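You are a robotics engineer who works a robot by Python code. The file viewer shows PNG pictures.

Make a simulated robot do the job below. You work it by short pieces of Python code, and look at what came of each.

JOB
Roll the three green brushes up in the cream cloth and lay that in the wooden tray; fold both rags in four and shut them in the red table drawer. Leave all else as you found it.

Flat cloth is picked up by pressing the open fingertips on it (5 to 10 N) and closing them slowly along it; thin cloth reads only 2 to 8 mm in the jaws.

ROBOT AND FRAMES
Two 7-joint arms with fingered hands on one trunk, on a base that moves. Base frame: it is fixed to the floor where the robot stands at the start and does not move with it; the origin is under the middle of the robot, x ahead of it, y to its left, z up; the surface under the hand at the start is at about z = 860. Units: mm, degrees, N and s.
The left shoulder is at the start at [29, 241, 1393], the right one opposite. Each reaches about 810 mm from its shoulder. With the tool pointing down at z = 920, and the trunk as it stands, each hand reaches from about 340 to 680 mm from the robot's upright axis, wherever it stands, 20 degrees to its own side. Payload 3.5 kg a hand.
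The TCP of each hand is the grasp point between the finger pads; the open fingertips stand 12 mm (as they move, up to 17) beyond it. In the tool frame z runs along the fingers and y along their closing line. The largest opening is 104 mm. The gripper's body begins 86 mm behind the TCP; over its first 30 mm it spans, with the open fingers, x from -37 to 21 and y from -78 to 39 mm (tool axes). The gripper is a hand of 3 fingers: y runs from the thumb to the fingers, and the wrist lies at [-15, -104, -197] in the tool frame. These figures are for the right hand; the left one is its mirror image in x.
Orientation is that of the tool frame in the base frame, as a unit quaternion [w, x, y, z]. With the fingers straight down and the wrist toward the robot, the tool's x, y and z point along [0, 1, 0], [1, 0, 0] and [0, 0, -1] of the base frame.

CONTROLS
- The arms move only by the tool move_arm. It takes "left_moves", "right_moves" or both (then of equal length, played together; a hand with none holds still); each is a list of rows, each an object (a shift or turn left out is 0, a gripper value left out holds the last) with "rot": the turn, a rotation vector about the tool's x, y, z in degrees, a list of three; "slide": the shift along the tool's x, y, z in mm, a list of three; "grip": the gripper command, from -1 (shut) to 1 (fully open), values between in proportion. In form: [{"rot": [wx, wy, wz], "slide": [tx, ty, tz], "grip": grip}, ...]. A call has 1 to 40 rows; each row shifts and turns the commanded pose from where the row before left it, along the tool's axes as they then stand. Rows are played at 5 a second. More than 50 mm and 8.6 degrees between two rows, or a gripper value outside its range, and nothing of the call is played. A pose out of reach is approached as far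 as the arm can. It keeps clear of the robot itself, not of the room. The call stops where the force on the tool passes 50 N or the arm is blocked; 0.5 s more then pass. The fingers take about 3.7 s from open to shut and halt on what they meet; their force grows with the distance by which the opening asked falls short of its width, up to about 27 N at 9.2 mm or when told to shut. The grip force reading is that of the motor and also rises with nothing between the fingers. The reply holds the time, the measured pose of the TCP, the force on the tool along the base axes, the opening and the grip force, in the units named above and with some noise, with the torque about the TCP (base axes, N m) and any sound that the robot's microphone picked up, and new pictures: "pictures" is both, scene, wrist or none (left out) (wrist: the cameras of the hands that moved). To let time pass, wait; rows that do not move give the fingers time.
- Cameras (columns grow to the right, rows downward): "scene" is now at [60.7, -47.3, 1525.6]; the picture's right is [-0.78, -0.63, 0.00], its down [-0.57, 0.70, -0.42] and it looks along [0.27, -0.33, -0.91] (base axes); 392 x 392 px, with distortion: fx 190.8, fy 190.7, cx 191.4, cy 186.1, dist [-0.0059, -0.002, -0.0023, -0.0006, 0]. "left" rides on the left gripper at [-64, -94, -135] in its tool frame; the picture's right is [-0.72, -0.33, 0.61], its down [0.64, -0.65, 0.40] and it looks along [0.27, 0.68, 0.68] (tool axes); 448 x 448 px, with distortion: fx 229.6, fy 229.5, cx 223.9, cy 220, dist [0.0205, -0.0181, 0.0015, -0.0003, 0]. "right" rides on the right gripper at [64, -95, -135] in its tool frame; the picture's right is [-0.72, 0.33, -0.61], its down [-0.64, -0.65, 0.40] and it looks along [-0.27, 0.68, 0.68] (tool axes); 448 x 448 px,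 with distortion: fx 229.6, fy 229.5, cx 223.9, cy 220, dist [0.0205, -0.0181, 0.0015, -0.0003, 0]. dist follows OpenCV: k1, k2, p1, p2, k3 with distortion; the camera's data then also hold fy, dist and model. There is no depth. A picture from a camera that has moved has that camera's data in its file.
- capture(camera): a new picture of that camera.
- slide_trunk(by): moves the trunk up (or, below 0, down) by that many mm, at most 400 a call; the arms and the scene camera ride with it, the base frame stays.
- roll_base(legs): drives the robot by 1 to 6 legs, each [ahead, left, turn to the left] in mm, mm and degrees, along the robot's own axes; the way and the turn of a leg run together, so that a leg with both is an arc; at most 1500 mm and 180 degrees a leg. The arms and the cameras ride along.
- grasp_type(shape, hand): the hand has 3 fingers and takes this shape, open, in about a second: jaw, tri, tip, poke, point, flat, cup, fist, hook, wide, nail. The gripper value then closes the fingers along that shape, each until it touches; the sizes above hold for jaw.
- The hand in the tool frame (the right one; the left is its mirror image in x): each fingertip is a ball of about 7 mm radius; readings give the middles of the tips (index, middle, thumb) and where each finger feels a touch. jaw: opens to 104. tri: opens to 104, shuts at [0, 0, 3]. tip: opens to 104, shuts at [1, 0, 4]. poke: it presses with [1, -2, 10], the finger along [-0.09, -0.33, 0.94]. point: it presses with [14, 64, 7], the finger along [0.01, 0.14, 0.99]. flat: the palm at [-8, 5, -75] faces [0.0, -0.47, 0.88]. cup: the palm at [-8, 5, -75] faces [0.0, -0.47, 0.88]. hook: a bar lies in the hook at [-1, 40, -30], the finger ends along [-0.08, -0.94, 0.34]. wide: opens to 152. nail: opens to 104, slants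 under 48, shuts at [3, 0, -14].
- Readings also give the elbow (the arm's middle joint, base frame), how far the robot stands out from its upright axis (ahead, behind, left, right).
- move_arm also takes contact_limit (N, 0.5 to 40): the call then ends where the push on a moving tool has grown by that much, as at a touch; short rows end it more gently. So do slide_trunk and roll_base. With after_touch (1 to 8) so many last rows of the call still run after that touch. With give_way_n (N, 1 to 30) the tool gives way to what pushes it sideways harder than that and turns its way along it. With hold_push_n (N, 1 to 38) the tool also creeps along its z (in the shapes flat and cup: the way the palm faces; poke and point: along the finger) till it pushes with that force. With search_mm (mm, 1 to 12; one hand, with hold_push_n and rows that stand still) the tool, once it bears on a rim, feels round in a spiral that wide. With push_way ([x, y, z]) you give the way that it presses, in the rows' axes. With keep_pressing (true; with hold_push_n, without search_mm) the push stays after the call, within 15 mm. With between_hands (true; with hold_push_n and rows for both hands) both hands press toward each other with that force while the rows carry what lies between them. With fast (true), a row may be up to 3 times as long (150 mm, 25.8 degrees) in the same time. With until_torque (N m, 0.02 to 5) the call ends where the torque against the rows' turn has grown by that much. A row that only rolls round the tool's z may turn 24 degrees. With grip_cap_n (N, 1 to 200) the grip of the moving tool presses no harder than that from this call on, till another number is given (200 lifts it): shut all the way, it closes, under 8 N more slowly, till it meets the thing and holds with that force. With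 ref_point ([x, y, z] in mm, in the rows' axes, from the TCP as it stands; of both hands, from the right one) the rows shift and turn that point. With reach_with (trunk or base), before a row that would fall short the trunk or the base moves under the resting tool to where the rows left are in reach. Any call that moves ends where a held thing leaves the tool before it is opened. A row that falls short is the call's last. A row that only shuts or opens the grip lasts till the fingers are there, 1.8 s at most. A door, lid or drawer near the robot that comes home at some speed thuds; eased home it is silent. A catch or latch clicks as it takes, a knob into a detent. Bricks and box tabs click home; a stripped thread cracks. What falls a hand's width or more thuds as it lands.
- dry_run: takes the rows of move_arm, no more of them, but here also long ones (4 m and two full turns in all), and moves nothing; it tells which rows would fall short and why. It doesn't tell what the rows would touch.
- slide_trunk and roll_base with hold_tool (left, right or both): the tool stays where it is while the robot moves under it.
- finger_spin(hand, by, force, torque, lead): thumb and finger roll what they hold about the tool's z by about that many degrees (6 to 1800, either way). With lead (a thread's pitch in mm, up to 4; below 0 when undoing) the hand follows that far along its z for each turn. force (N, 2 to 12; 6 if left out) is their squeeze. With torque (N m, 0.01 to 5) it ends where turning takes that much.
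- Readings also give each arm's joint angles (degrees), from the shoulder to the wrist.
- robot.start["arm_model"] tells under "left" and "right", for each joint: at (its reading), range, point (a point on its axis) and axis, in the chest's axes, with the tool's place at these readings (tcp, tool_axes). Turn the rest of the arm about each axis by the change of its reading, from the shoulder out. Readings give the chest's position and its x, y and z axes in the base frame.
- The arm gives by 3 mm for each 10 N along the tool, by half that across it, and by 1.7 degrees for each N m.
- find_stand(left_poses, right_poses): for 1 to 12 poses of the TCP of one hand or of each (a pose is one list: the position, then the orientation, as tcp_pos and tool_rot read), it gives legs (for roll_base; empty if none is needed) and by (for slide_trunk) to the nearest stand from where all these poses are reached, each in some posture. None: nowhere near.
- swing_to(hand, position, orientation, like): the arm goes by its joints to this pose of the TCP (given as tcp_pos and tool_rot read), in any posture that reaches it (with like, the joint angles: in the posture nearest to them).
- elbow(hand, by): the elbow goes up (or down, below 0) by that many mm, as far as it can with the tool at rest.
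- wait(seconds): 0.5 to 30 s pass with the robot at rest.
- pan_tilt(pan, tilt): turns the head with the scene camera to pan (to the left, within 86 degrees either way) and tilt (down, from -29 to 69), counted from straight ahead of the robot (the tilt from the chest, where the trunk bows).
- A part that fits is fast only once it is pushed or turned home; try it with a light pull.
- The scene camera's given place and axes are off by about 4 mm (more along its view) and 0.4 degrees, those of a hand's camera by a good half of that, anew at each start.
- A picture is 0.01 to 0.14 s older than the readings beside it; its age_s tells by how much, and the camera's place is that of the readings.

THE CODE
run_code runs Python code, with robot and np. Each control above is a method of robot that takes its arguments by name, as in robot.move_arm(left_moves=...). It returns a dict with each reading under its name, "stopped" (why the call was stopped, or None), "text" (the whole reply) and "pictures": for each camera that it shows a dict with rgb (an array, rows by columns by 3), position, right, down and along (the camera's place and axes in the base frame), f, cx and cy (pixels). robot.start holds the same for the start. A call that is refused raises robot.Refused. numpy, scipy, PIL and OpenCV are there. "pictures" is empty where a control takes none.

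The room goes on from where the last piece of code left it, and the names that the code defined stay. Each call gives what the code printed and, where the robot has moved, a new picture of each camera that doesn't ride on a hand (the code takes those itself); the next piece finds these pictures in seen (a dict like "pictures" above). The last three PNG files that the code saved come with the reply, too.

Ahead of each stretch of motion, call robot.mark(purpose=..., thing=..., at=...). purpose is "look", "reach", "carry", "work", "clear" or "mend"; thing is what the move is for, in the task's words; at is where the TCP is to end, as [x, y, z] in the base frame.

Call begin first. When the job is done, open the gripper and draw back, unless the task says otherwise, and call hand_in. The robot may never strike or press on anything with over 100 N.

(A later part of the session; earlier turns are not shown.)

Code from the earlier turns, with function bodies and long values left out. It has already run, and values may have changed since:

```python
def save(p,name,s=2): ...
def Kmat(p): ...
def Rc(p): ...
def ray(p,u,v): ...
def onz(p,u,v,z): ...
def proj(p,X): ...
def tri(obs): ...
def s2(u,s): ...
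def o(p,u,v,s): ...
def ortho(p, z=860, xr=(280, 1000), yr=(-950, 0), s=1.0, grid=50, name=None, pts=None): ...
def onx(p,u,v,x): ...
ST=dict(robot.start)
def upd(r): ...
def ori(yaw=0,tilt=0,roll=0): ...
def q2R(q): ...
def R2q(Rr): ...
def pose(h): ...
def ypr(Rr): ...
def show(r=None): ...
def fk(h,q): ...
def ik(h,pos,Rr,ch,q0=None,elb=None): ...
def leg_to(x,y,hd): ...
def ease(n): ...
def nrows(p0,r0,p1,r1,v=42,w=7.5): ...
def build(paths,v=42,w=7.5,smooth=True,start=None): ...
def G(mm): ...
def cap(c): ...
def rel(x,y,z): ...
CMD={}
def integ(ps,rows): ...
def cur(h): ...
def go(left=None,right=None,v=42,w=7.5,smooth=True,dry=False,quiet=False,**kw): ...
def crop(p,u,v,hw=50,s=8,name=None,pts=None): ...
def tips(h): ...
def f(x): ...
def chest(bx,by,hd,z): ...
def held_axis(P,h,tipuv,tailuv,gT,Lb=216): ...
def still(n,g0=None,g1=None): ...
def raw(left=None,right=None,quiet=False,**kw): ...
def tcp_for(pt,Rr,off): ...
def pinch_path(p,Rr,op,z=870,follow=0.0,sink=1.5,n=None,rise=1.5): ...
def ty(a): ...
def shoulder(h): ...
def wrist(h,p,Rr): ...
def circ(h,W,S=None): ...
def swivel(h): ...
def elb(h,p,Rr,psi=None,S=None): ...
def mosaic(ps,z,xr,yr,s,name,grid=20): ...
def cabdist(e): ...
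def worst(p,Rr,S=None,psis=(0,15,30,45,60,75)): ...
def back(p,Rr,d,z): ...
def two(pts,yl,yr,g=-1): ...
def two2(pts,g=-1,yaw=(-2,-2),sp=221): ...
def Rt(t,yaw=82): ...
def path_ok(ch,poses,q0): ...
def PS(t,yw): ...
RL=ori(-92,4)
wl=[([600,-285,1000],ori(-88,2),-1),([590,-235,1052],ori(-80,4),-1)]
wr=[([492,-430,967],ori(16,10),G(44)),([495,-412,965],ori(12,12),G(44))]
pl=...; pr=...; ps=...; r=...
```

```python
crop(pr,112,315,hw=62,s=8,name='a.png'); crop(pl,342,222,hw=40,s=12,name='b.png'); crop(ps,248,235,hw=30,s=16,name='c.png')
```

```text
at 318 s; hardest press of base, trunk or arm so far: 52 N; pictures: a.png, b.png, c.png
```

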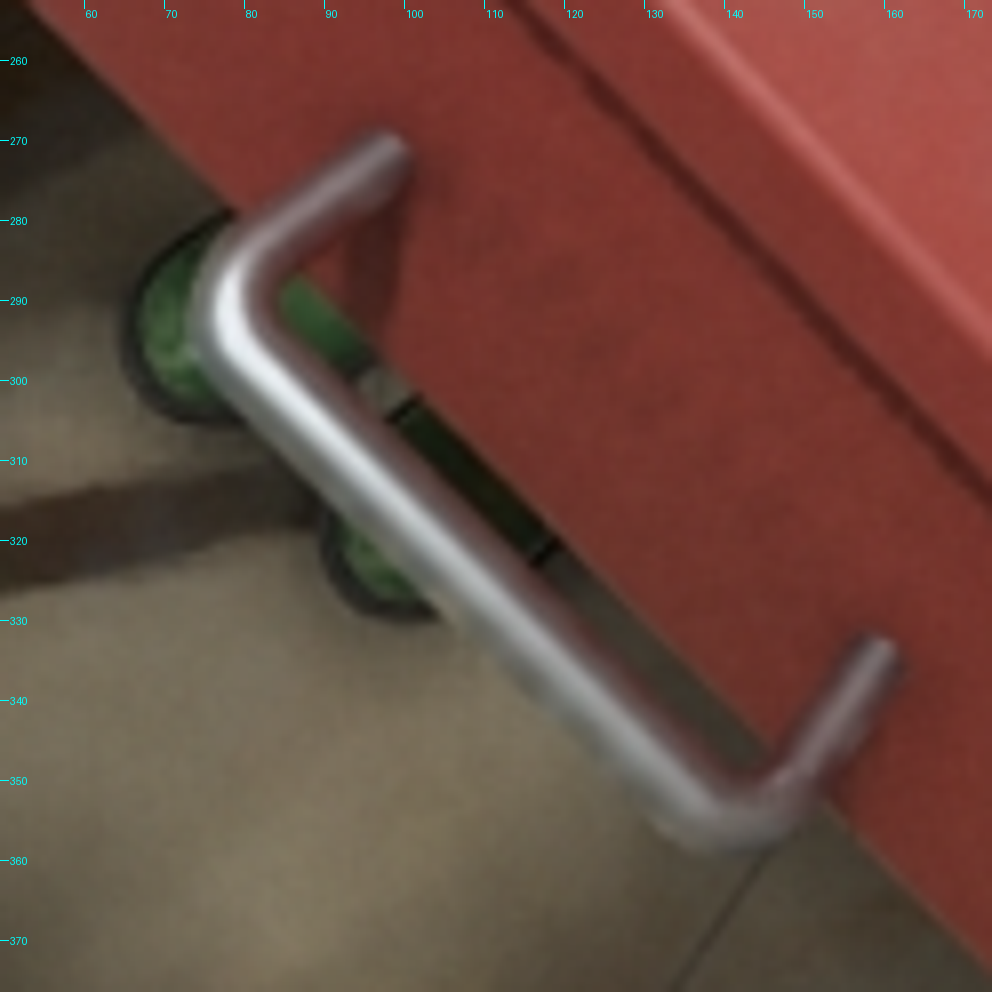

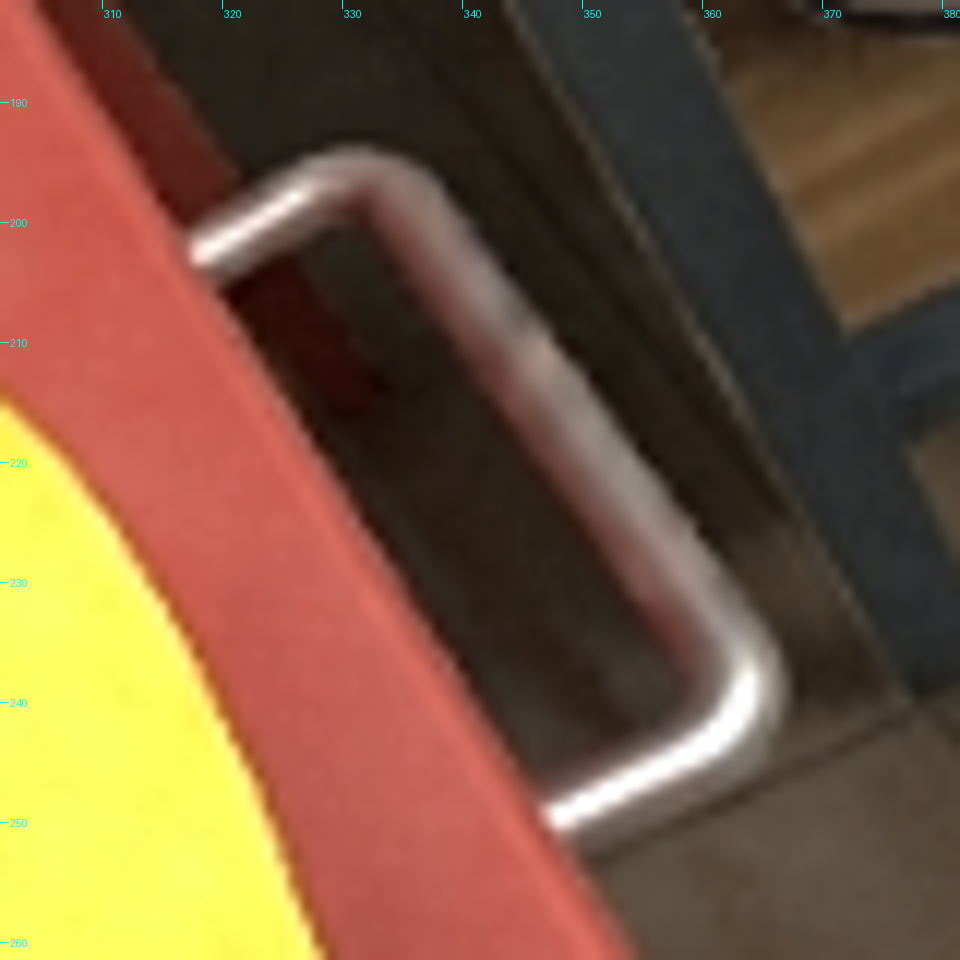

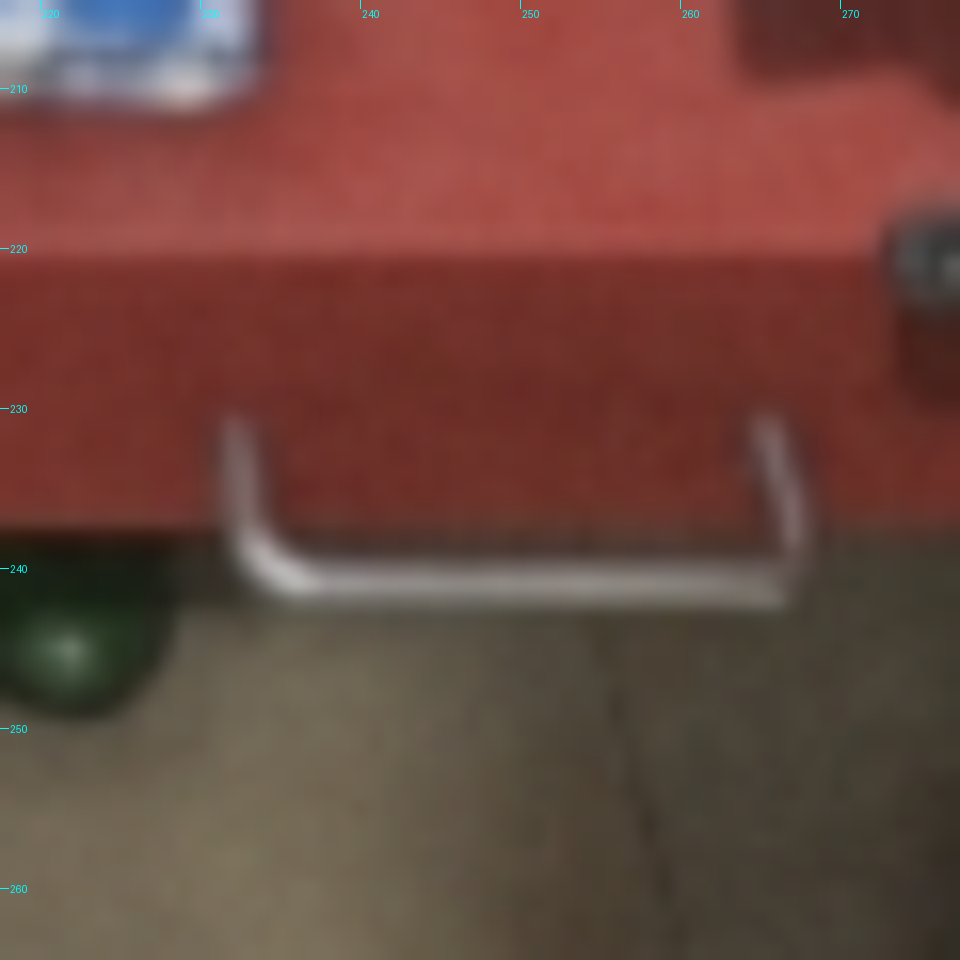

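```python
print('bar L',tri([(pr,78.5,290.5),(pl,363.5,240.5),(ps,233.8,239.8)]))
print('bar R',tri([(pr,142,355),(pl,332,196.5),(ps,267,240.3)]))
print('post L',tri([(pr,98.5,272),(ps,232.2,231)]),'post R',tri([(pr,159.5,334.5),(ps,265.5,231)]))
def onx(p,u,v,x):
    d=ray(p,u,v); o_=np.array(p['position'],float); return (o_+d*(x-o_[0])/d[0]).round()
for nm,(u,v) in dict(tl=(71,345),bl=(40,436),br=(408,806),top=(330,612),edgeL=(22,262),edge=(400,660)).items():
    print(nm,[onx(pr,u/2-.25,v/2-.25,x) for x in(331,335)])
print(onz(pr,22/2,256/2,860),onz(pr,300/2,548/2,860))
# robot base outline
print(onz(ps,575/3,985/3,300),onz(ps,575/3,985/3,700),onz(ps,575/3,1030/3,780),onz(ps,575/3,1030/3,1100))
```

```text
bar L (array([ 306.3, -252.5,  771.2]), [2.8, 3.0, 2.5])
bar R (array([ 304.1, -365.6,  771.6]), [0.8, 2.5, 1.8])
post L (array([ 343.8, -251.6,  766.7]), [1.5, 1.5]) post R (array([ 335.4, -367.7,  779.7]), [1.6, 1.6])
tl [array([ 331., -130.,  837.]), array([ 335., -127.,  831.])]
bl [array([ 331., -132.,  746.]), array([ 335., -128.,  738.])]
br [array([ 331., -492.,  741.]), array([ 335., -497.,  733.])]
top [array([ 331., -337.,  835.]), array([ 335., -338.,  829.])]
edgeL [array([331., -89., 856.]), array([335., -85., 850.])]
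edge [array([ 331., -384.,  851.]), array([ 335., -386.,  845.])]
[330.17908237 -89.87321264 860.        ] [ 328.01493338 -296.49085452  860.        ]
[  98.89865588 -102.21857547  300.        ] [  63.81463363 -101.48085944  700.        ] [  26.20211642 -101.11454549  780.        ] [  14.06757247 -100.63829723 1100.        ]
at 318 s; hardest press of base, trunk or arm so far: 52 N; pictures: none, as the robot has not moved
```

```python
BAR=np.array([302,-320,774.]); RH=ori(14,64); zt=RH.apply([0,0,1])
Pg=BAR+4*zt
wr=[([245,-335,885],ori(14,38),G(36)),(Pg-42*zt,RH,G(32))]
r=go(right=wr+[(Pg,RH,G(32)),(Pg-[215,0,0],RH,-1)],dry=True)
print(Pg,[ (elb('right',w[0],w[1]),worst(np.array(w[0],float),w[1])) for w in wr+[(Pg-[215,0,0],RH)]])
```

```text
16 rows; every row is in reach
right fingertips at the last pose, as now bent (base frame): [[105.0, -309.0, 796.0], [109.0, -326.0, 796.0], [81.0, -322.0, 744.0]]
[ 305.48838409 -319.13024816  772.24651541] [((array([-193., -527., 1031.]), 301), 200), ((array([-136., -473.,  974.]), 480), 268), ((array([-157., -208.,  978.]), 479), 529)]
at 319 s; hardest press of base, trunk or arm so far: 52 N; pictures: scene
```

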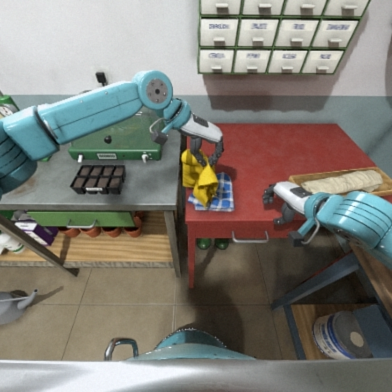

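```python
robot.mark(purpose='reach',thing='red table drawer handle',at=[float(v) for v in Pg])
go(right=wr,v=36)
pr2=cap('right')
bar=[[302,y,774] for y in range(-355,-255,10)]
im=crop(pr2,180,250,hw=140,s=3,name='a.png',pts=bar)
```

```text
t 321.5 stopped None base [-132.2, -99.8, -0.6] chest [-97.8, -98.9, 1242.4] out [580.0, 240.0, 370.0, 350.0]
  left [391.9, -143.4, 1051.5] [-80.4   4.1   0.1] F [-0.2, 0.2, -0.4] open 9.9 gf 16.2 elb [220.0, 198.0, 1214.0] q [89.7, 16.6, -80.2, 76.2, 98.6, -58.3, -25.1]
  right [268.8, -328.4, 790.4] [14.4 64.1 -0.5] F [-0.6, -0.2, 0.8] open 31.7 gf 0.0 elb [-163.0, -344.0, 949.0] q [-15.5, -0.2, 11.2, 80.2, -31.7, 49.2, 31.0]
  >> ['hardest press of base, trunk or arm so far: 52 N', 'stops so far: 2']
at 322 s; hardest press of base, trunk or arm so far: 52 N; pictures: scene, a.png
```

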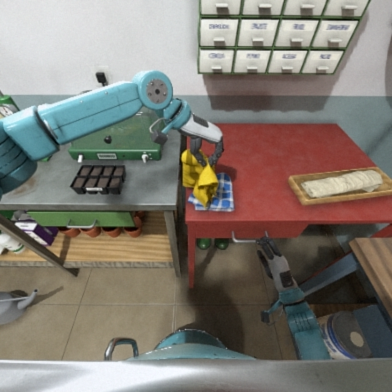

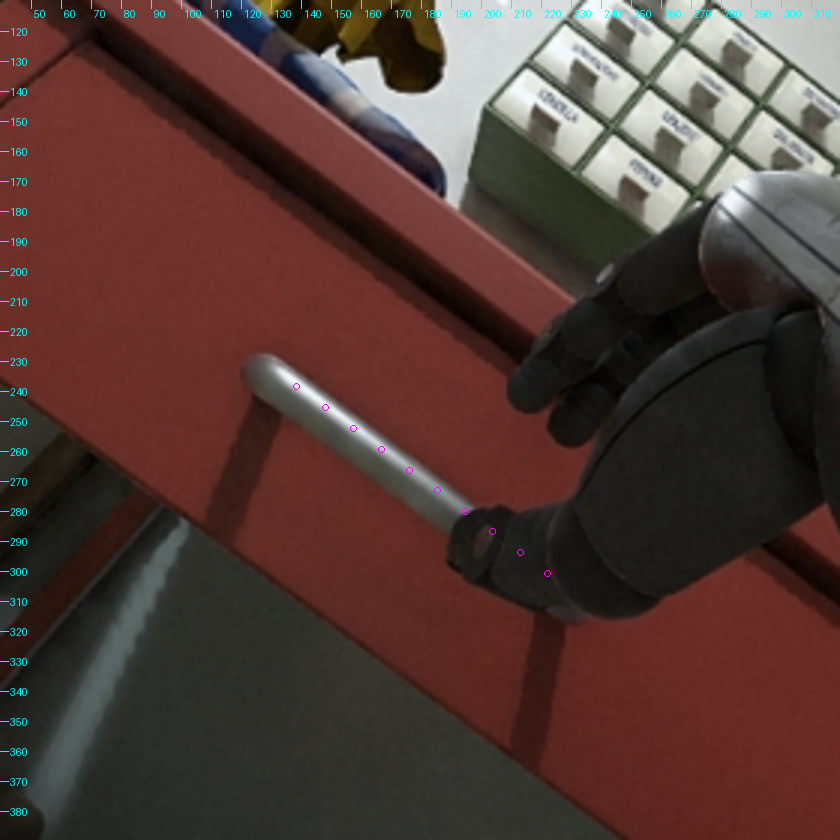

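```python
Pg=np.array([306.5,-319,770.5])
go(right=[(Pg-12*zt,RH,G(32),2),(Pg,RH,G(30),2),(Pg,RH,G(14),2),(Pg,RH,-1,4)],smooth=False,grip_cap_n=200,quiet=True)
show(); print(tips('right').round(), ST.get('right_touch'), ST['left_gripper_force'])
if 5<ST['right_opening']<18:
    robot.mark(purpose='work',thing='red table drawer',at=[95,-319,770])
    r=go(right=[(Pg-[6,0,0],RH,-1,2),(Pg-[30,0,0],RH,-1,2),(Pg-[190,0,0],RH,-1,9),(Pg-[210,0,0],RH,-1,3)],smooth=False,give_way_n=8)
    ps=cap('scene'); pl=cap('left')
    crop(ps,255,250,hw=80,s=6,name='a.png'); save(pl,'b.png',2)
```

```text
>> ['left_mean force: [-0.03, 0.45, -0.69]', 'right_mean force: [2.17, -0.79, -0.63]', 'right_touch: [[9.3, 6.6, -3.5], [-9.8, 1.0, -4.9], [-0.3, -5.1, -5.8]]', 'hardest press of base, trunk or arm so far: 52 N', 'stops so far: 2']
t 326.2 stopped None base [-132.2, -99.7, -0.5] chest [-96.4, -99.2, 1242.4] out [580.0, 240.0, 370.0, 340.0]
  left [393.1, -143.6, 1050.9] [-80.4   4.    0. ] F [0.0, 0.5, -0.9] open 9.9 gf 16.1 elb [220.0, 199.0, 1214.0] q [89.7, 16.6, -80.2, 76.2, 98.6, -58.4, -25.1]
  right [309.3, -319.1, 765.9] [12.7 63.6  1.1] F [7.0, -0.4, -4.4] open 1.3 gf 26.8 elb [-116.0, -348.0, 940.0] q [-6.6, 0.8, 8.2, 68.0, -27.7, 49.9, 26.1]
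[[ 313. -311.  770.]
 [ 313. -331.  764.]
 [ 308. -319.  760.]] [[9.3, 6.6, -3.5], [-9.8, 1.0, -4.9], [-0.3, -5.1, -5.8]] 16.1
at 326 s; hardest press of base, trunk or arm so far: 52 N; pictures: scene
```

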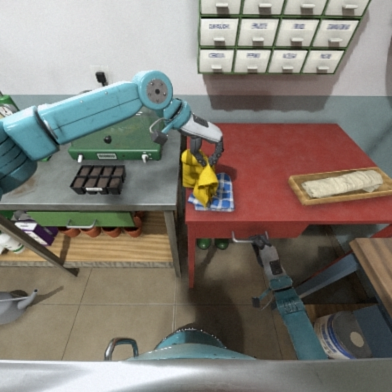

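```python
pr2=cap('right'); crop(pr2,215,260,hw=80,s=6,name='a.png')
```

```text
at 326 s; hardest press of base, trunk or arm so far: 52 N; pictures: a.png
```

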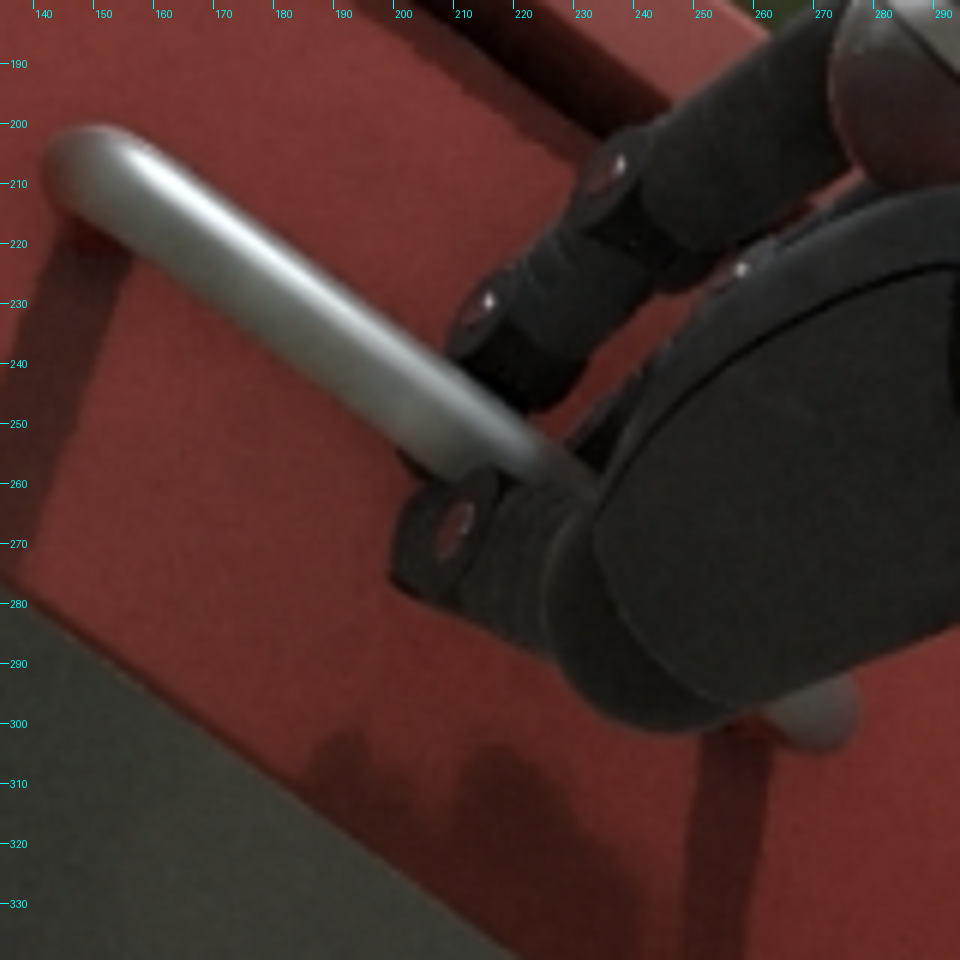

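```python
robot.mark(purpose='work',thing='red table drawer',at=[97,-319,768])
P1=Pg-[0,0,2]
r=go(right=[(P1-[6,0,0],RH,-1,2),(P1-[30,0,0],RH,-1,2),(P1-[190,0,0],RH,-1,9),(P1-[210,0,0],RH,-1,3)],smooth=False,give_way_n=10)
ps=cap('scene'); pl=cap('left')
crop(ps,255,250,hw=80,s=6,name='a.png'); save(pl,'b.png',2)
```

```text
t 329.9 stopped None base [-132.2, -99.8, -0.5] chest [-96.2, -99.5, 1242.4] out [580.0, 240.0, 370.0, 340.0]
  left [393.2, -143.9, 1050.7] [-80.4   4.    0. ] F [-0.4, 0.5, -0.6] open 9.9 gf 15.7 elb [220.0, 198.0, 1214.0] q [89.6, 16.6, -80.2, 76.2, 98.6, -58.3, -25.1]
  right [103.2, -318.8, 765.1] [13.6 63.7  0.5] F [13.6, 0.3, -5.8] open 2.7 gf 26.7 elb [-255.0, -339.0, 994.0] q [-35.1, -1.0, 10.6, 78.8, -23.1, 67.4, 20.4]
  >> ['right_touch: [[2.3, 6.4, -3.5], [-6.2, 2.7, -4.2], [0.7, -3.4, -4.3]]', 'hardest press of base, trunk or arm so far: 52 N', 'stops so far: 2']
at 330 s; hardest press of base, trunk or arm so far: 52 N; pictures: scene, a.png, b.png
```

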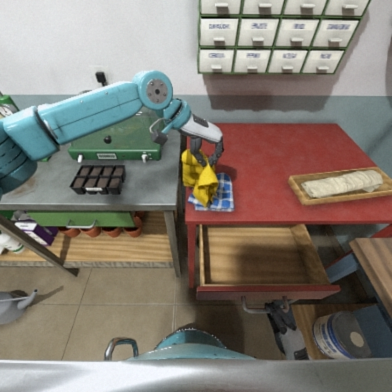

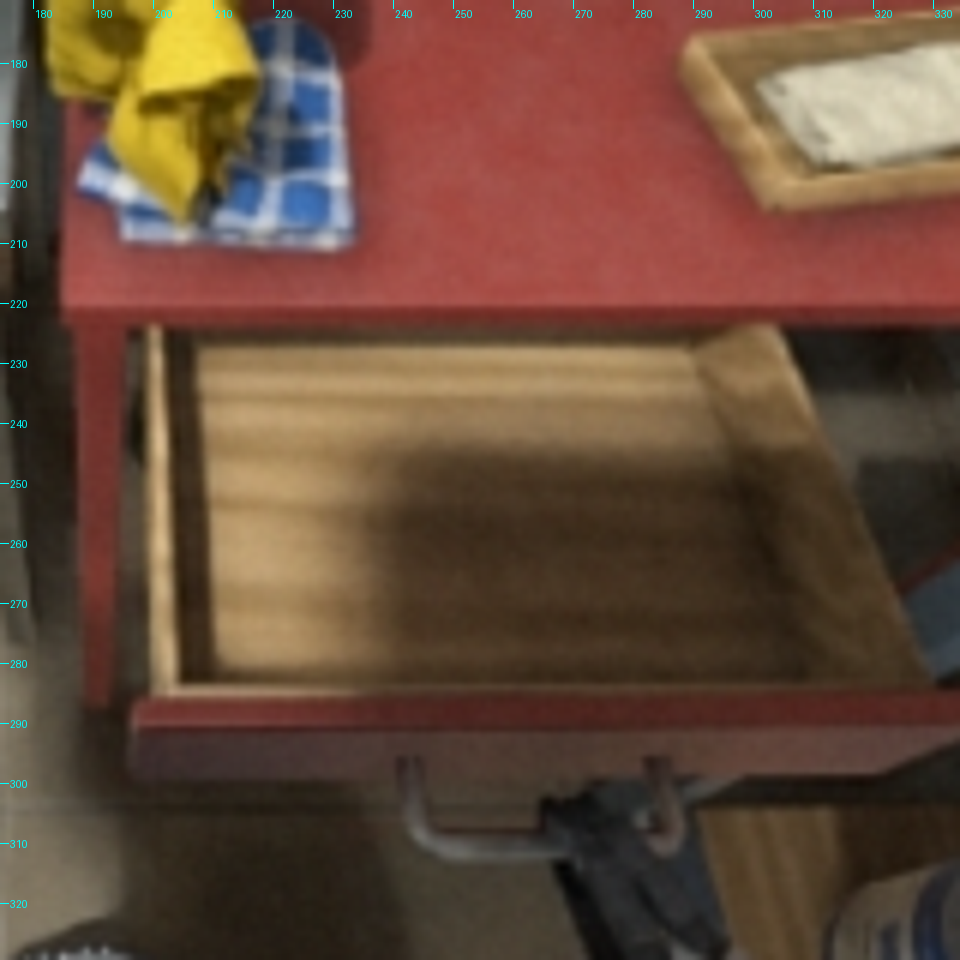

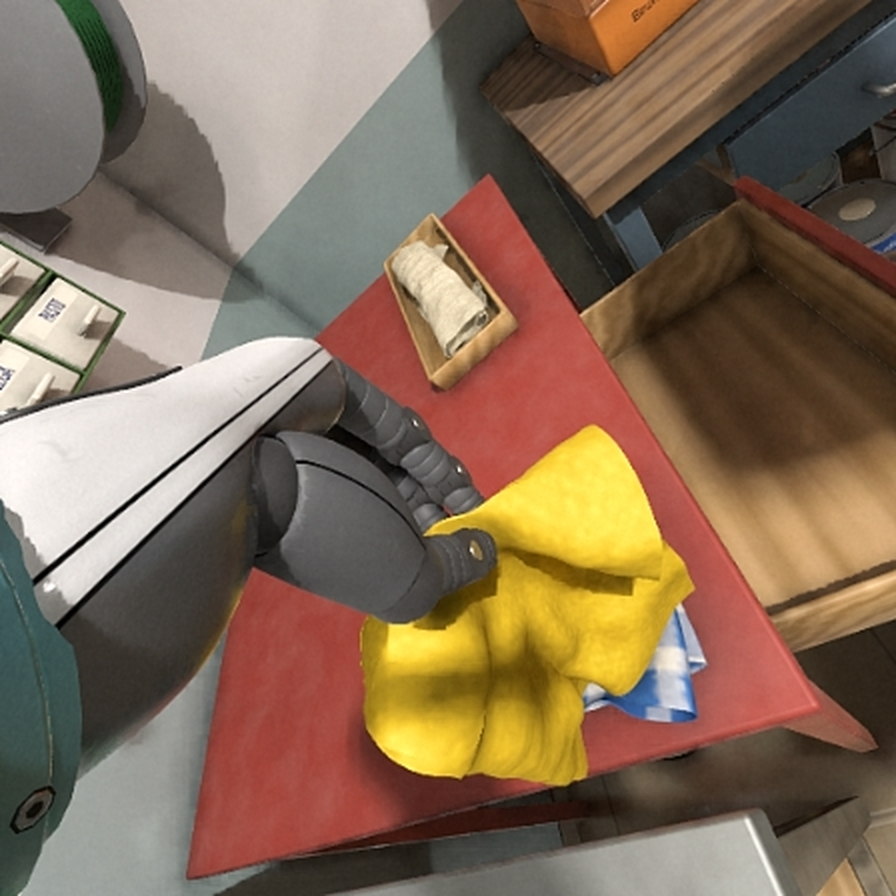

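```python
crop(pl,355,135,hw=80,s=6,name='a.png')
print('top inner RF corner',tri([(pl,372.5,101.5),(ps,328.5,283.3)]))
for z in (815,822,828):
    print(z,[onz(ps,u,v,z).round() for u,v in[(201.5,224),(204,283),(302,224),(328.5,283.3)]], onz(pl,372.5,101.5,z).round(), onz(pl,292,158,z).round(), onz(pl,390,313,z).round())
for z in (745,752,760):
    print(z,[onz(ps,u,v,z).round() for u,v in[(289.5,227),(309,280),(206.5,227),(210,281)]], onz(pl,378,131,z).round(), onz(pl,305,181,z).round())
```

```text
top inner RF corner (array([ 148.3, -479.8,  817.6]), [5.4, 5.4])
815 [array([ 347., -138.,  815.]), array([ 158., -137.,  815.]), array([ 344., -487.,  815.]), array([ 152., -487.,  815.])] [ 146. -476.  815.] [ 324. -480.  815.] [ 329. -129.  815.]
822 [array([ 343., -137.,  822.]), array([ 156., -136.,  822.]), array([ 340., -482.,  822.]), array([ 151., -483.,  822.])] [ 149. -467.  822.] [ 324. -472.  822.] [ 329. -127.  822.]
828 [array([ 340., -137.,  828.]), array([ 154., -136.,  828.]), array([ 336., -478.,  828.]), array([ 149., -479.,  828.])] [ 152. -460.  828.] [ 324. -465.  828.] [ 329. -126.  828.]
745 [array([ 372., -480.,  745.]), array([ 181., -476.,  745.]), array([ 375., -161.,  745.]), array([ 182., -160.,  745.])] [ 155. -468.  745.] [ 331. -464.  745.]
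752 [array([ 368., -476.,  752.]), array([ 179., -472.,  752.]), array([ 371., -160.,  752.]), array([ 180., -160.,  752.])] [ 157. -461.  752.] [ 331. -457.  752.]
760 [array([ 364., -471.,  760.]), array([ 177., -468.,  760.]), array([ 367., -159.,  760.]), array([ 178., -159.,  760.])] [ 160. -454.  760.] [ 330. -450.  760.]
at 330 s; hardest press of base, trunk or arm so far: 52 N; pictures: a.png
```

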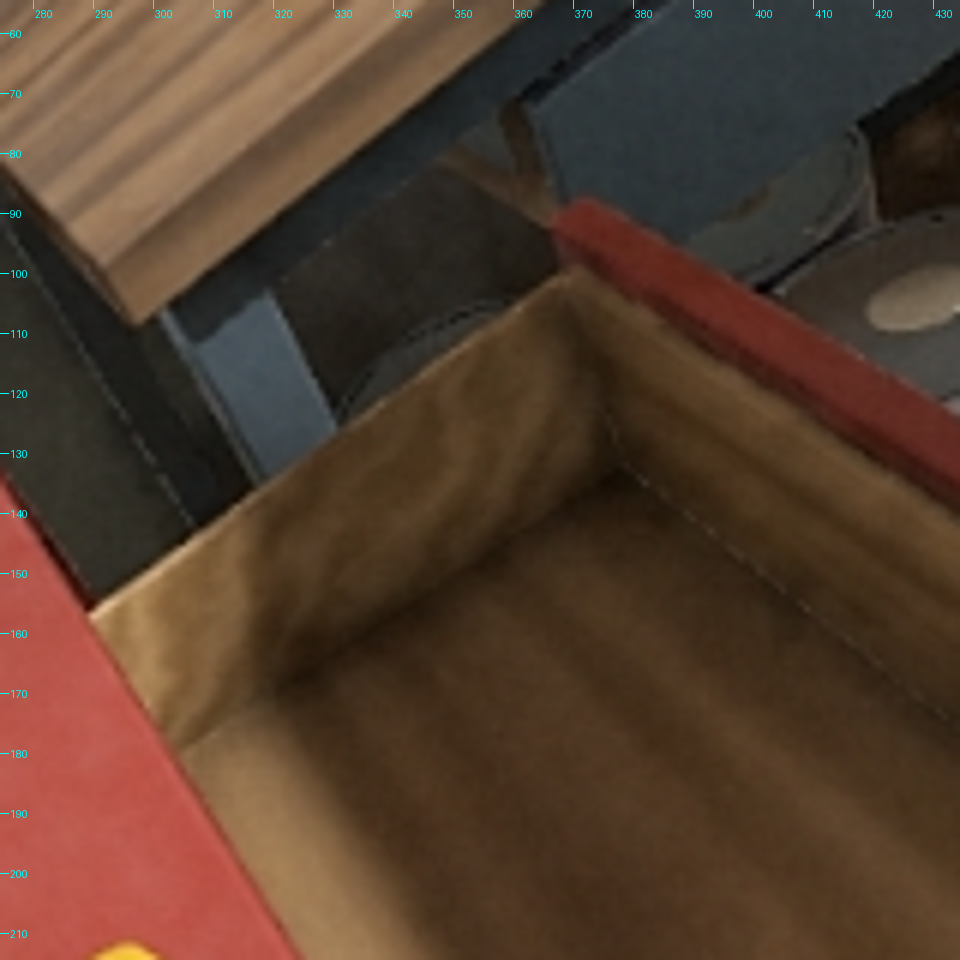

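```python
CMD.clear()
p0,R0_=pose('right'); print(p0)
Pq=np.array([101,-319,768.])
wr1=[(Pq+[4,0,0],RH,G(8),1),(Pq+[2,0,2],RH,G(32),5),(Pq+[2,0,2]-40*zt,RH,G(34),3)]
wr2=[([72,-380,880],ori(20,45),G(44)),([140,-490,985],ori(30,14),G(54))]
wl2=[([330,-215,1045],ori(-86,10),-1),([255,-335,960],ori(-90,20),-1)]
print([worst(np.array(w[0],float),w[1]) for w in wr2])
r=go(right=wr1+wr2,dry=True)
wl3=[([250,-350,885],ori(-90,24),-1),([250,-300,830],ori(-90,18),-1),([250,-200,762],ori(-90,-6),-1)]
r=go(left=wl2+wl3,dry=True)
```

```text
[ 103.2 -318.8  765.1]
[491, 217]
17 rows; every row is in reach
right fingertips at the last pose, as now bent (base frame): [[137.0, -485.0, 988.0], [138.0, -499.0, 987.0], [128.0, -493.0, 986.0]]
15 rows; every row is in reach
left fingertips at the last pose, as now bent (base frame): [[245.0, -207.0, 760.0], [261.0, -208.0, 759.0], [250.0, -193.0, 762.0]]
at 330 s; hardest press of base, trunk or arm so far: 52 N; pictures: scene
```

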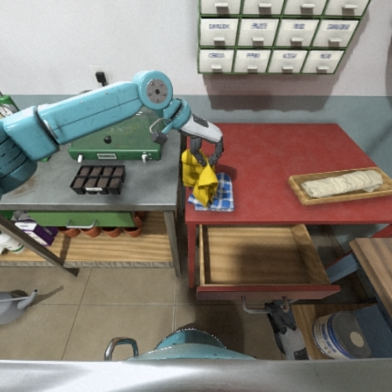

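```python
robot.mark(purpose='clear',thing='red table drawer handle',at=[140,-490,985])
go(right=wr1,smooth=False)
wl2=[([300,-245,1042],ori(-87,10),-1),([242,-340,960],ori(-90,20),-1)]
r=go(left=wl2,right=wr2,v=30,dry=True)
if 'every row' in r['text']:
    robot.mark(purpose='carry',thing='yellow rag, folded',at=[242,-340,960])
    go(left=wl2,right=wr2,v=30)
    ps=cap('scene'); pl=cap('left'); pr=cap('right')
    crop(ps,265,235,hw=80,s=6,name='a.png'); save(pl,'b.png',2); save(pr,'c.png',2)
```

```text
t 333.2 stopped None base [-132.2, -99.8, -0.6] chest [-97.6, -99.0, 1241.8] out [580.0, 240.0, 370.0, 360.0]
  left [391.9, -143.5, 1051.4] [-80.4   4.1   0.1] F [-0.3, 0.5, -0.5] open 9.9 gf 16.0 elb [220.0, 198.0, 1213.0] q [89.7, 16.6, -80.2, 76.3, 98.6, -58.4, -25.1]
  right [60.9, -327.4, 791.5] [13.8 64.1  0.2] F [-0.6, 0.0, 0.3] open 32.9 gf 0.0 elb [-286.0, -405.0, 1029.0] q [-44.2, 13.3, -4.7, 85.4, -0.2, 66.8, 5.1]
  >> ['hardest press of base, trunk or arm so far: 52 N', 'stops so far: 2']
13 rows; every row is in reach
left fingertips at the last pose, as now bent (base frame): [[237.0, -348.0, 961.0], [253.0, -349.0, 960.0], [242.0, -334.0, 957.0]]
right fingertips at the last pose, as now bent (base frame): [[159.0, -473.0, 987.0], [167.0, -488.0, 987.0], [120.0, -502.0, 976.0]]
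t 336.4 stopped None base [-132.2, -99.8, -0.6] chest [-97.9, -99.0, 1242.3] out [430.0, 240.0, 300.0, 540.0]
  left [241.9, -339.7, 960.1] [-90.   19.7  -0.1] F [-0.5, 1.7, -1.0] open 9.9 gf 15.9 elb [203.0, 99.0, 1130.0] q [74.2, -2.3, -89.5, 81.2, 78.0, -31.8, -11.2]
  right [140.4, -490.5, 985.8] [29.6 14.   0. ] F [0.5, 0.3, -0.1] open 52.1 gf 0.1 elb [-260.0, -558.0, 1134.0] q [-57.6, 41.8, 59.4, 135.9, -84.3, 52.0, 143.3]
  >> ['hardest press of base, trunk or arm so far: 52 N', 'stops so far: 2']
at 337 s; hardest press of base, trunk or arm so far: 52 N; pictures: scene, a.png, b.png, c.png
```

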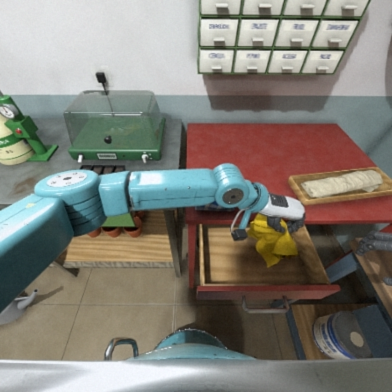

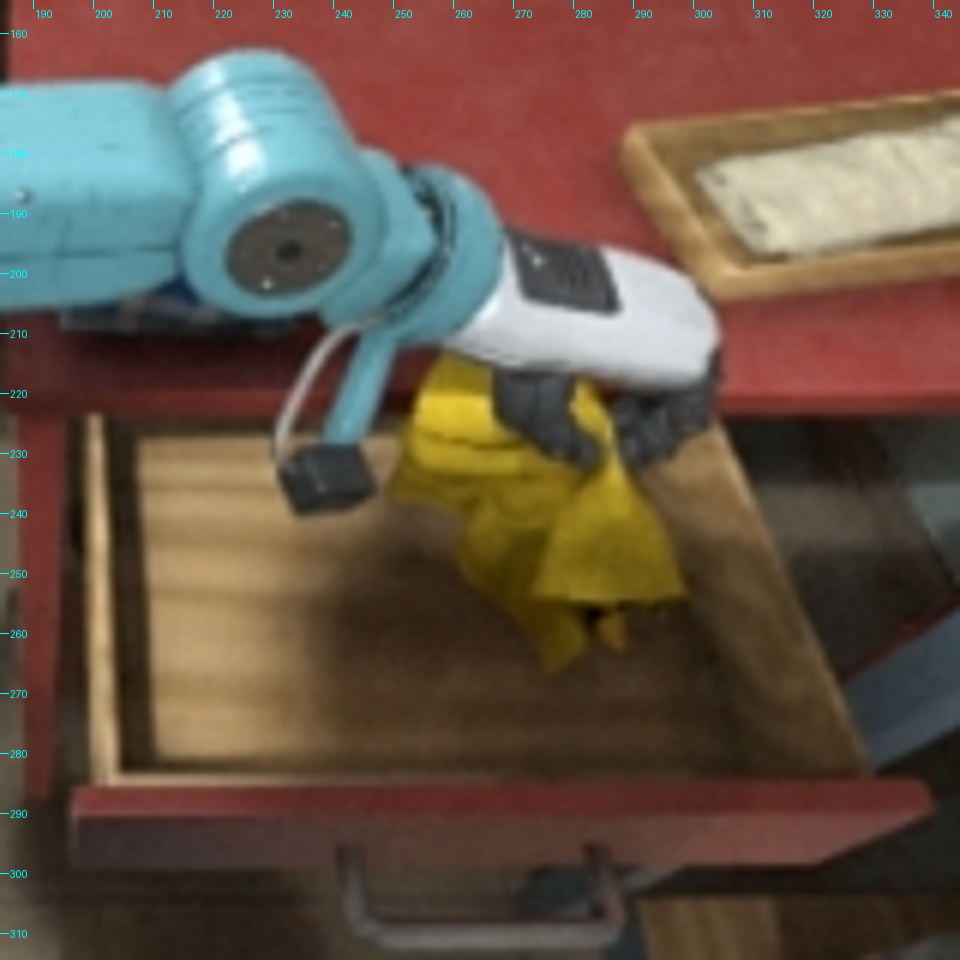

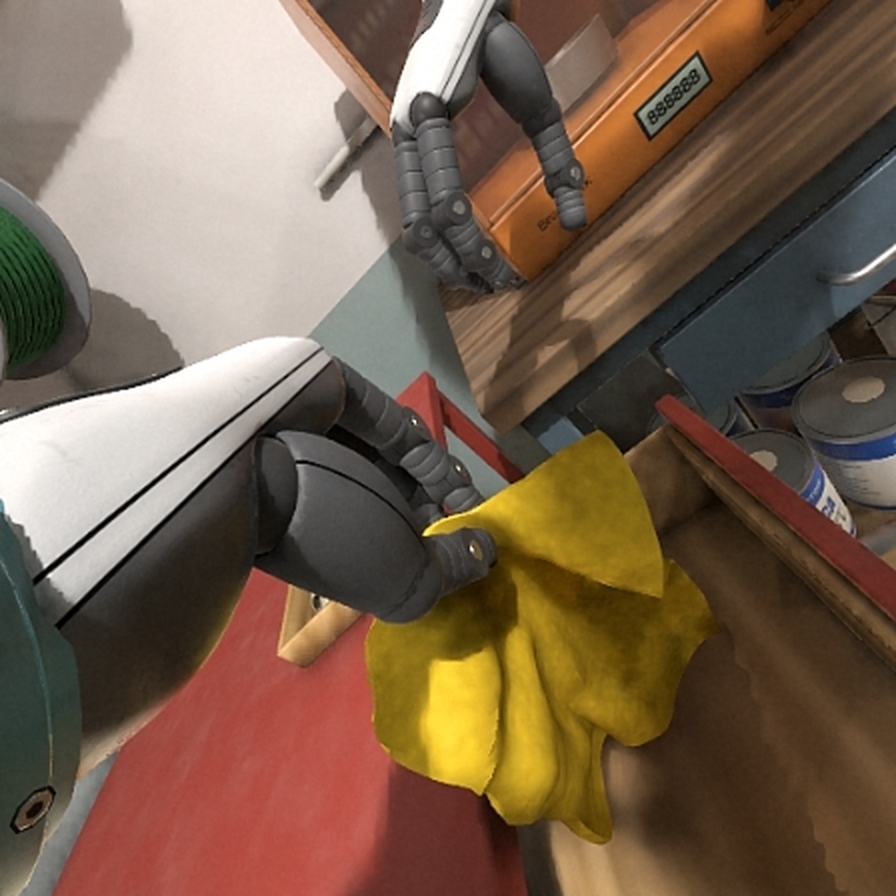

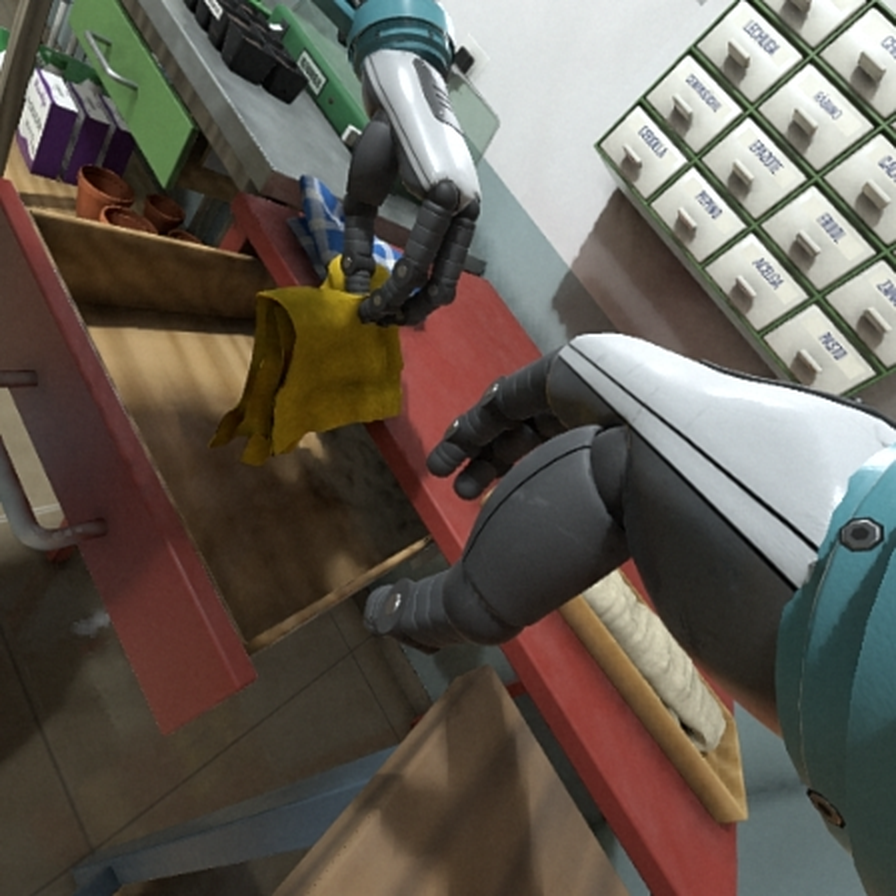

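```python
print('near low',tri([(ps,276.5,266),(pl,358,316),(pr,105,222.5)]))
print('far low',tri([(ps,250,237),(pl,302.5,421)]))
print('top half near',tri([(ps,288,262),(pr,128,232)]))
print('floor',tri([(pr,129,161),(ps,203,236)]))
for z in(735,742,750): print(z,onz(pr,43,162,z).round(),onz(pr,127,161,z).round(), onz(pl,378,131,z).round() if False else '')
```

```text
near low (array([ 201.8, -349.2,  812.4]), [6.1, 5.0, 4.5])
far low (array([ 382.5, -353. ,  644.6]), [0.1, 0.1])
top half near (array([ 204.1, -381.3,  837.8]), [0.4, 0.4])
floor (array([ 358. , -154.4,  742.6]), [19.2, 19.2])
735 [ 202. -167.  735.] [ 384. -148.  735.] 
742 [ 198. -173.  742.] [ 377. -154.  742.] 
750 [ 194. -181.  750.] [ 368. -162.  750.]
at 337 s; hardest press of base, trunk or arm so far: 52 N; pictures: none, as the robot has not moved
```

```python
wl=[([243,-385,915],ori(-90,22),-1),([243,-365,875],ori(-90,22),-1),([243,-300,825],ori(-90,15),-1),([243,-235,785],ori(-90,3),-1),([243,-203,770],ori(-90,-6),-1)]
r=go(left=wl,v=18,dry=True)
if 'every row' in r['text']:
    robot.mark(purpose='carry',thing='yellow rag, folded',at=[243,-203,770])
    go(left=wl,v=18)
    ps=cap('scene'); pl=cap('left'); pr=cap('right')
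    crop(ps,245,250,hw=60,s=8,name='a.png'); save(pl,'b.png',2); crop(pr,100,170,hw=90,s=5,name='c.png')
```

```text
21 rows; every row is in reach
left fingertips at the last pose, as now bent (base frame): [[239.0, -212.0, 766.0], [255.0, -213.0, 765.0], [244.0, -197.0, 769.0]]
t 343.4 stopped None base [-132.2, -99.8, -0.6] chest [-97.7, -99.1, 1242.1] out [440.0, 240.0, 300.0, 540.0]
  left [242.7, -203.5, 769.0] [-89.8  -5.8   0.1] F [-0.2, -0.7, -0.2] open 9.9 gf 16.3 elb [184.0, 127.0, 1086.0] q [66.5, 2.9, -103.3, 73.5, 72.8, -38.9, -15.8]
  right [140.2, -490.2, 985.5] [29.7 14.1 -0. ] F [1.0, 0.0, 0.0] open 52.1 gf 0.1 elb [-261.0, -558.0, 1134.0] q [-57.6, 41.7, 59.5, 136.0, -84.2, 51.9, 143.3]
  >> ['hardest press of base, trunk or arm so far: 52 N', 'stops so far: 2']
at 344 s; hardest press of base, trunk or arm so far: 52 N; pictures: scene, a.png, b.png, c.png
```

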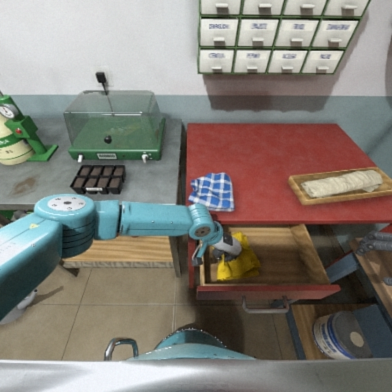

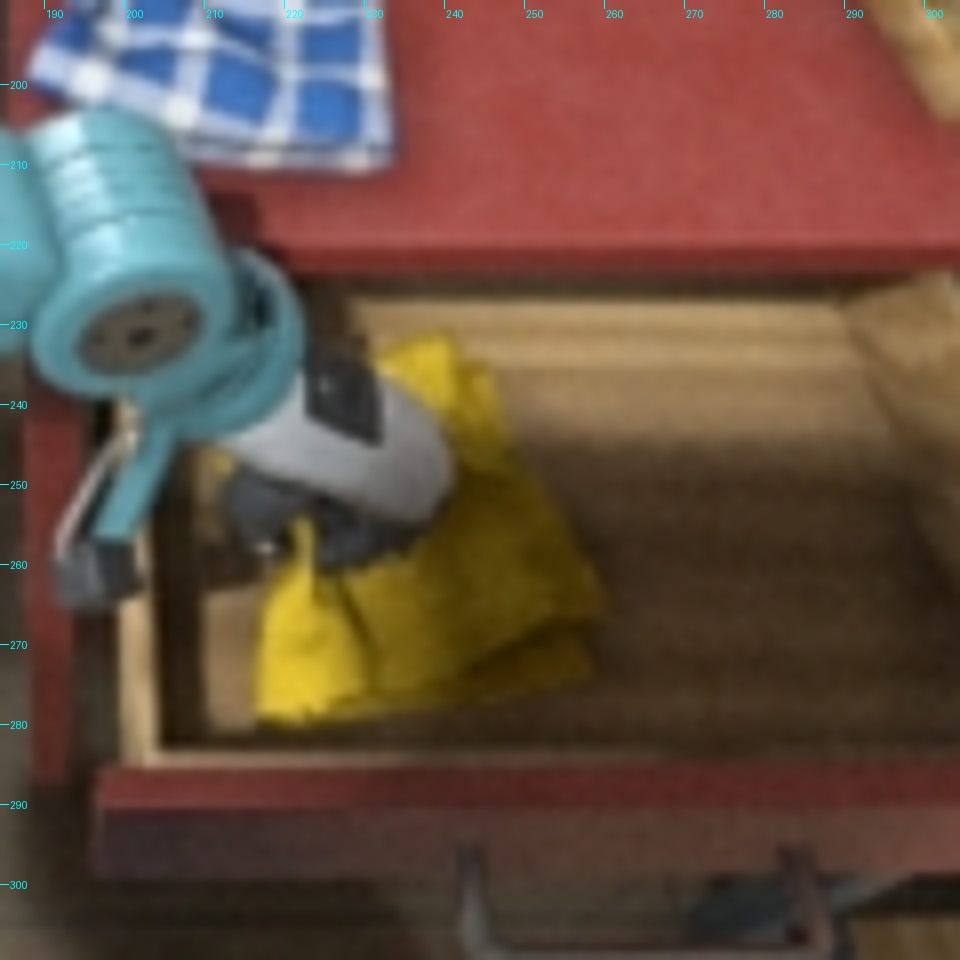

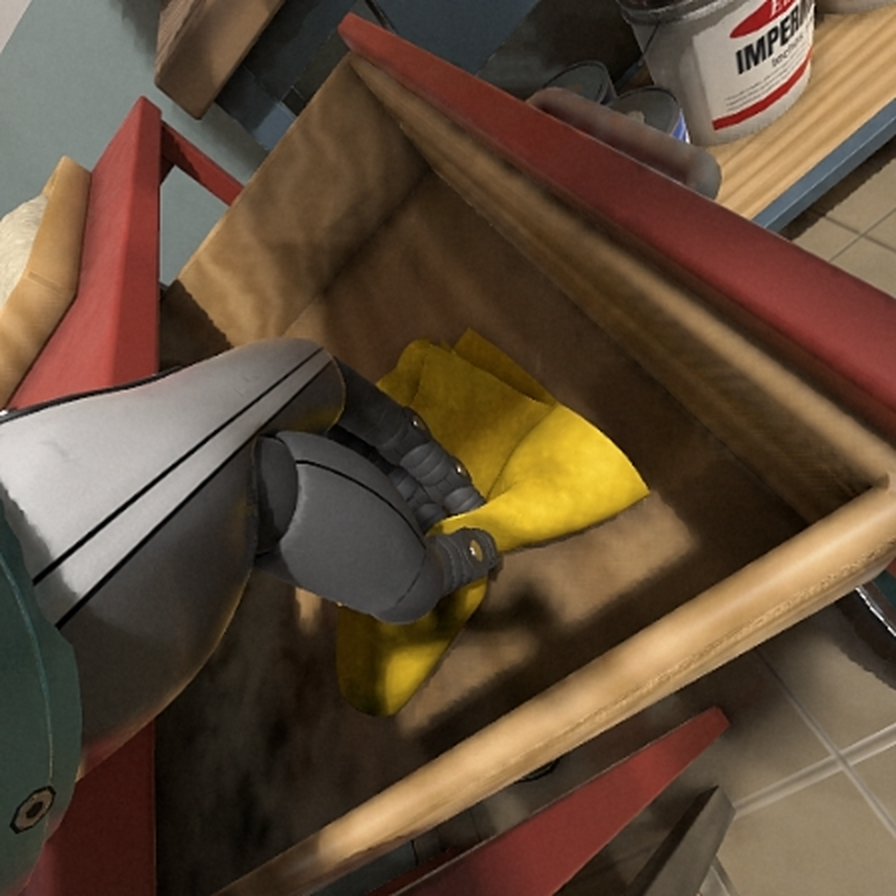

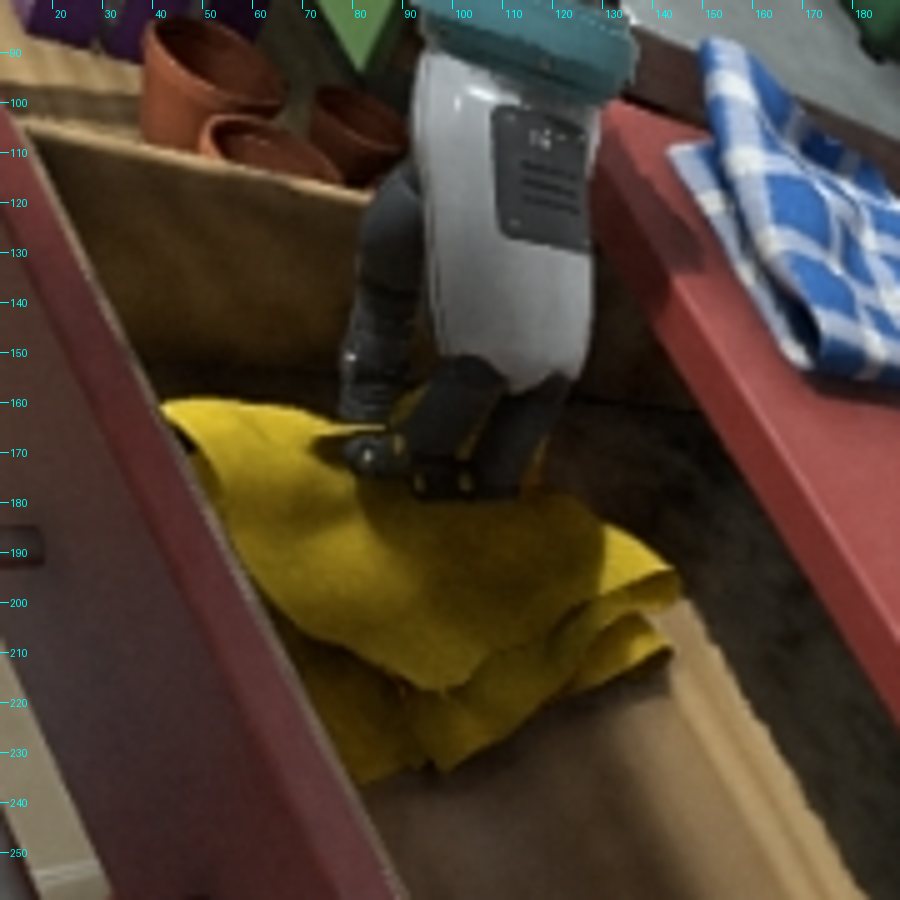

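```python
Rr=ori(-90,-5)
r=go(left=[([243,-197,762],Rr,-1,2),([243,-197,750],Rr,-1,5)],smooth=False,contact_limit=3)
p0,_=pose('left'); z0=p0[2]
wl=[([243,-199,z0+1],Rr,G(18),2),([243,-205,z0+3],Rr,G(40),5),([243,-208,z0+25],Rr,G(44),2),([243,-205,850],ori(-88,-3),G(44),3),([243,-170,930],ori(-80,0),G(44),3)]
r=go(left=wl,smooth=False,dry=True)
if 'every row' in r['text']:
    robot.mark(purpose='clear',thing='yellow rag, folded',at=[243,-170,930])
    go(left=wl,smooth=False)
    ps=cap('scene'); pl=cap('left'); pr=cap('right')
    crop(ps,245,250,hw=60,s=8,name='a.png'); save(pl,'b.png',2); crop(pr,100,170,hw=90,s=5,name='c.png')
```

```text
t 345.4 stopped None base [-132.2, -99.8, -0.5] chest [-97.8, -99.0, 1242.1] out [440.0, 240.0, 300.0, 540.0]
  left [243.9, -197.0, 751.0] [-90.5  -5.2   0.1] F [0.0, 0.2, 2.2] open 9.9 gf 15.9 elb [178.0, 129.0, 1076.0] q [64.2, 3.3, -103.3, 70.8, 74.4, -36.8, -20.6]
  right [140.1, -490.2, 985.5] [29.7 14.1 -0. ] F [0.9, 0.2, 0.0] open 52.1 gf 0.1 elb [-261.0, -558.0, 1134.0] q [-57.6, 41.7, 59.4, 136.0, -84.2, 51.9, 143.3]
  >> ['hardest press of base, trunk or arm so far: 52 N', 'stops so far: 2']
15 rows; every row is in reach
left fingertips at the last pose, as now bent (base frame): [[240.0, -179.0, 927.0], [256.0, -177.0, 927.0], [242.0, -163.0, 928.0]]
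t 348.9 stopped None base [-132.2, -99.8, -0.6] chest [-97.9, -99.2, 1243.0] out [430.0, 240.0, 370.0, 540.0]
  left [243.5, -169.6, 929.5] [-79.9   0.2  -0.1] F [-0.3, -0.1, -0.7] open 43.5 gf 0.0 elb [206.0, 213.0, 1159.0] q [79.9, 19.4, -94.4, 106.3, 65.9, -48.4, 11.7]
  right [140.3, -490.4, 985.4] [29.7 14.1 -0. ] F [0.6, 0.3, -0.3] open 52.1 gf 0.0 elb [-261.0, -558.0, 1134.0] q [-57.6, 41.8, 59.2, 135.8, -84.3, 51.8, 143.2]
  >> ['hardest press of base, trunk or arm so far: 52 N', 'stops so far: 2']
at 349 s; hardest press of base, trunk or arm so far: 52 N; pictures: scene, a.png, b.png, c.png
```

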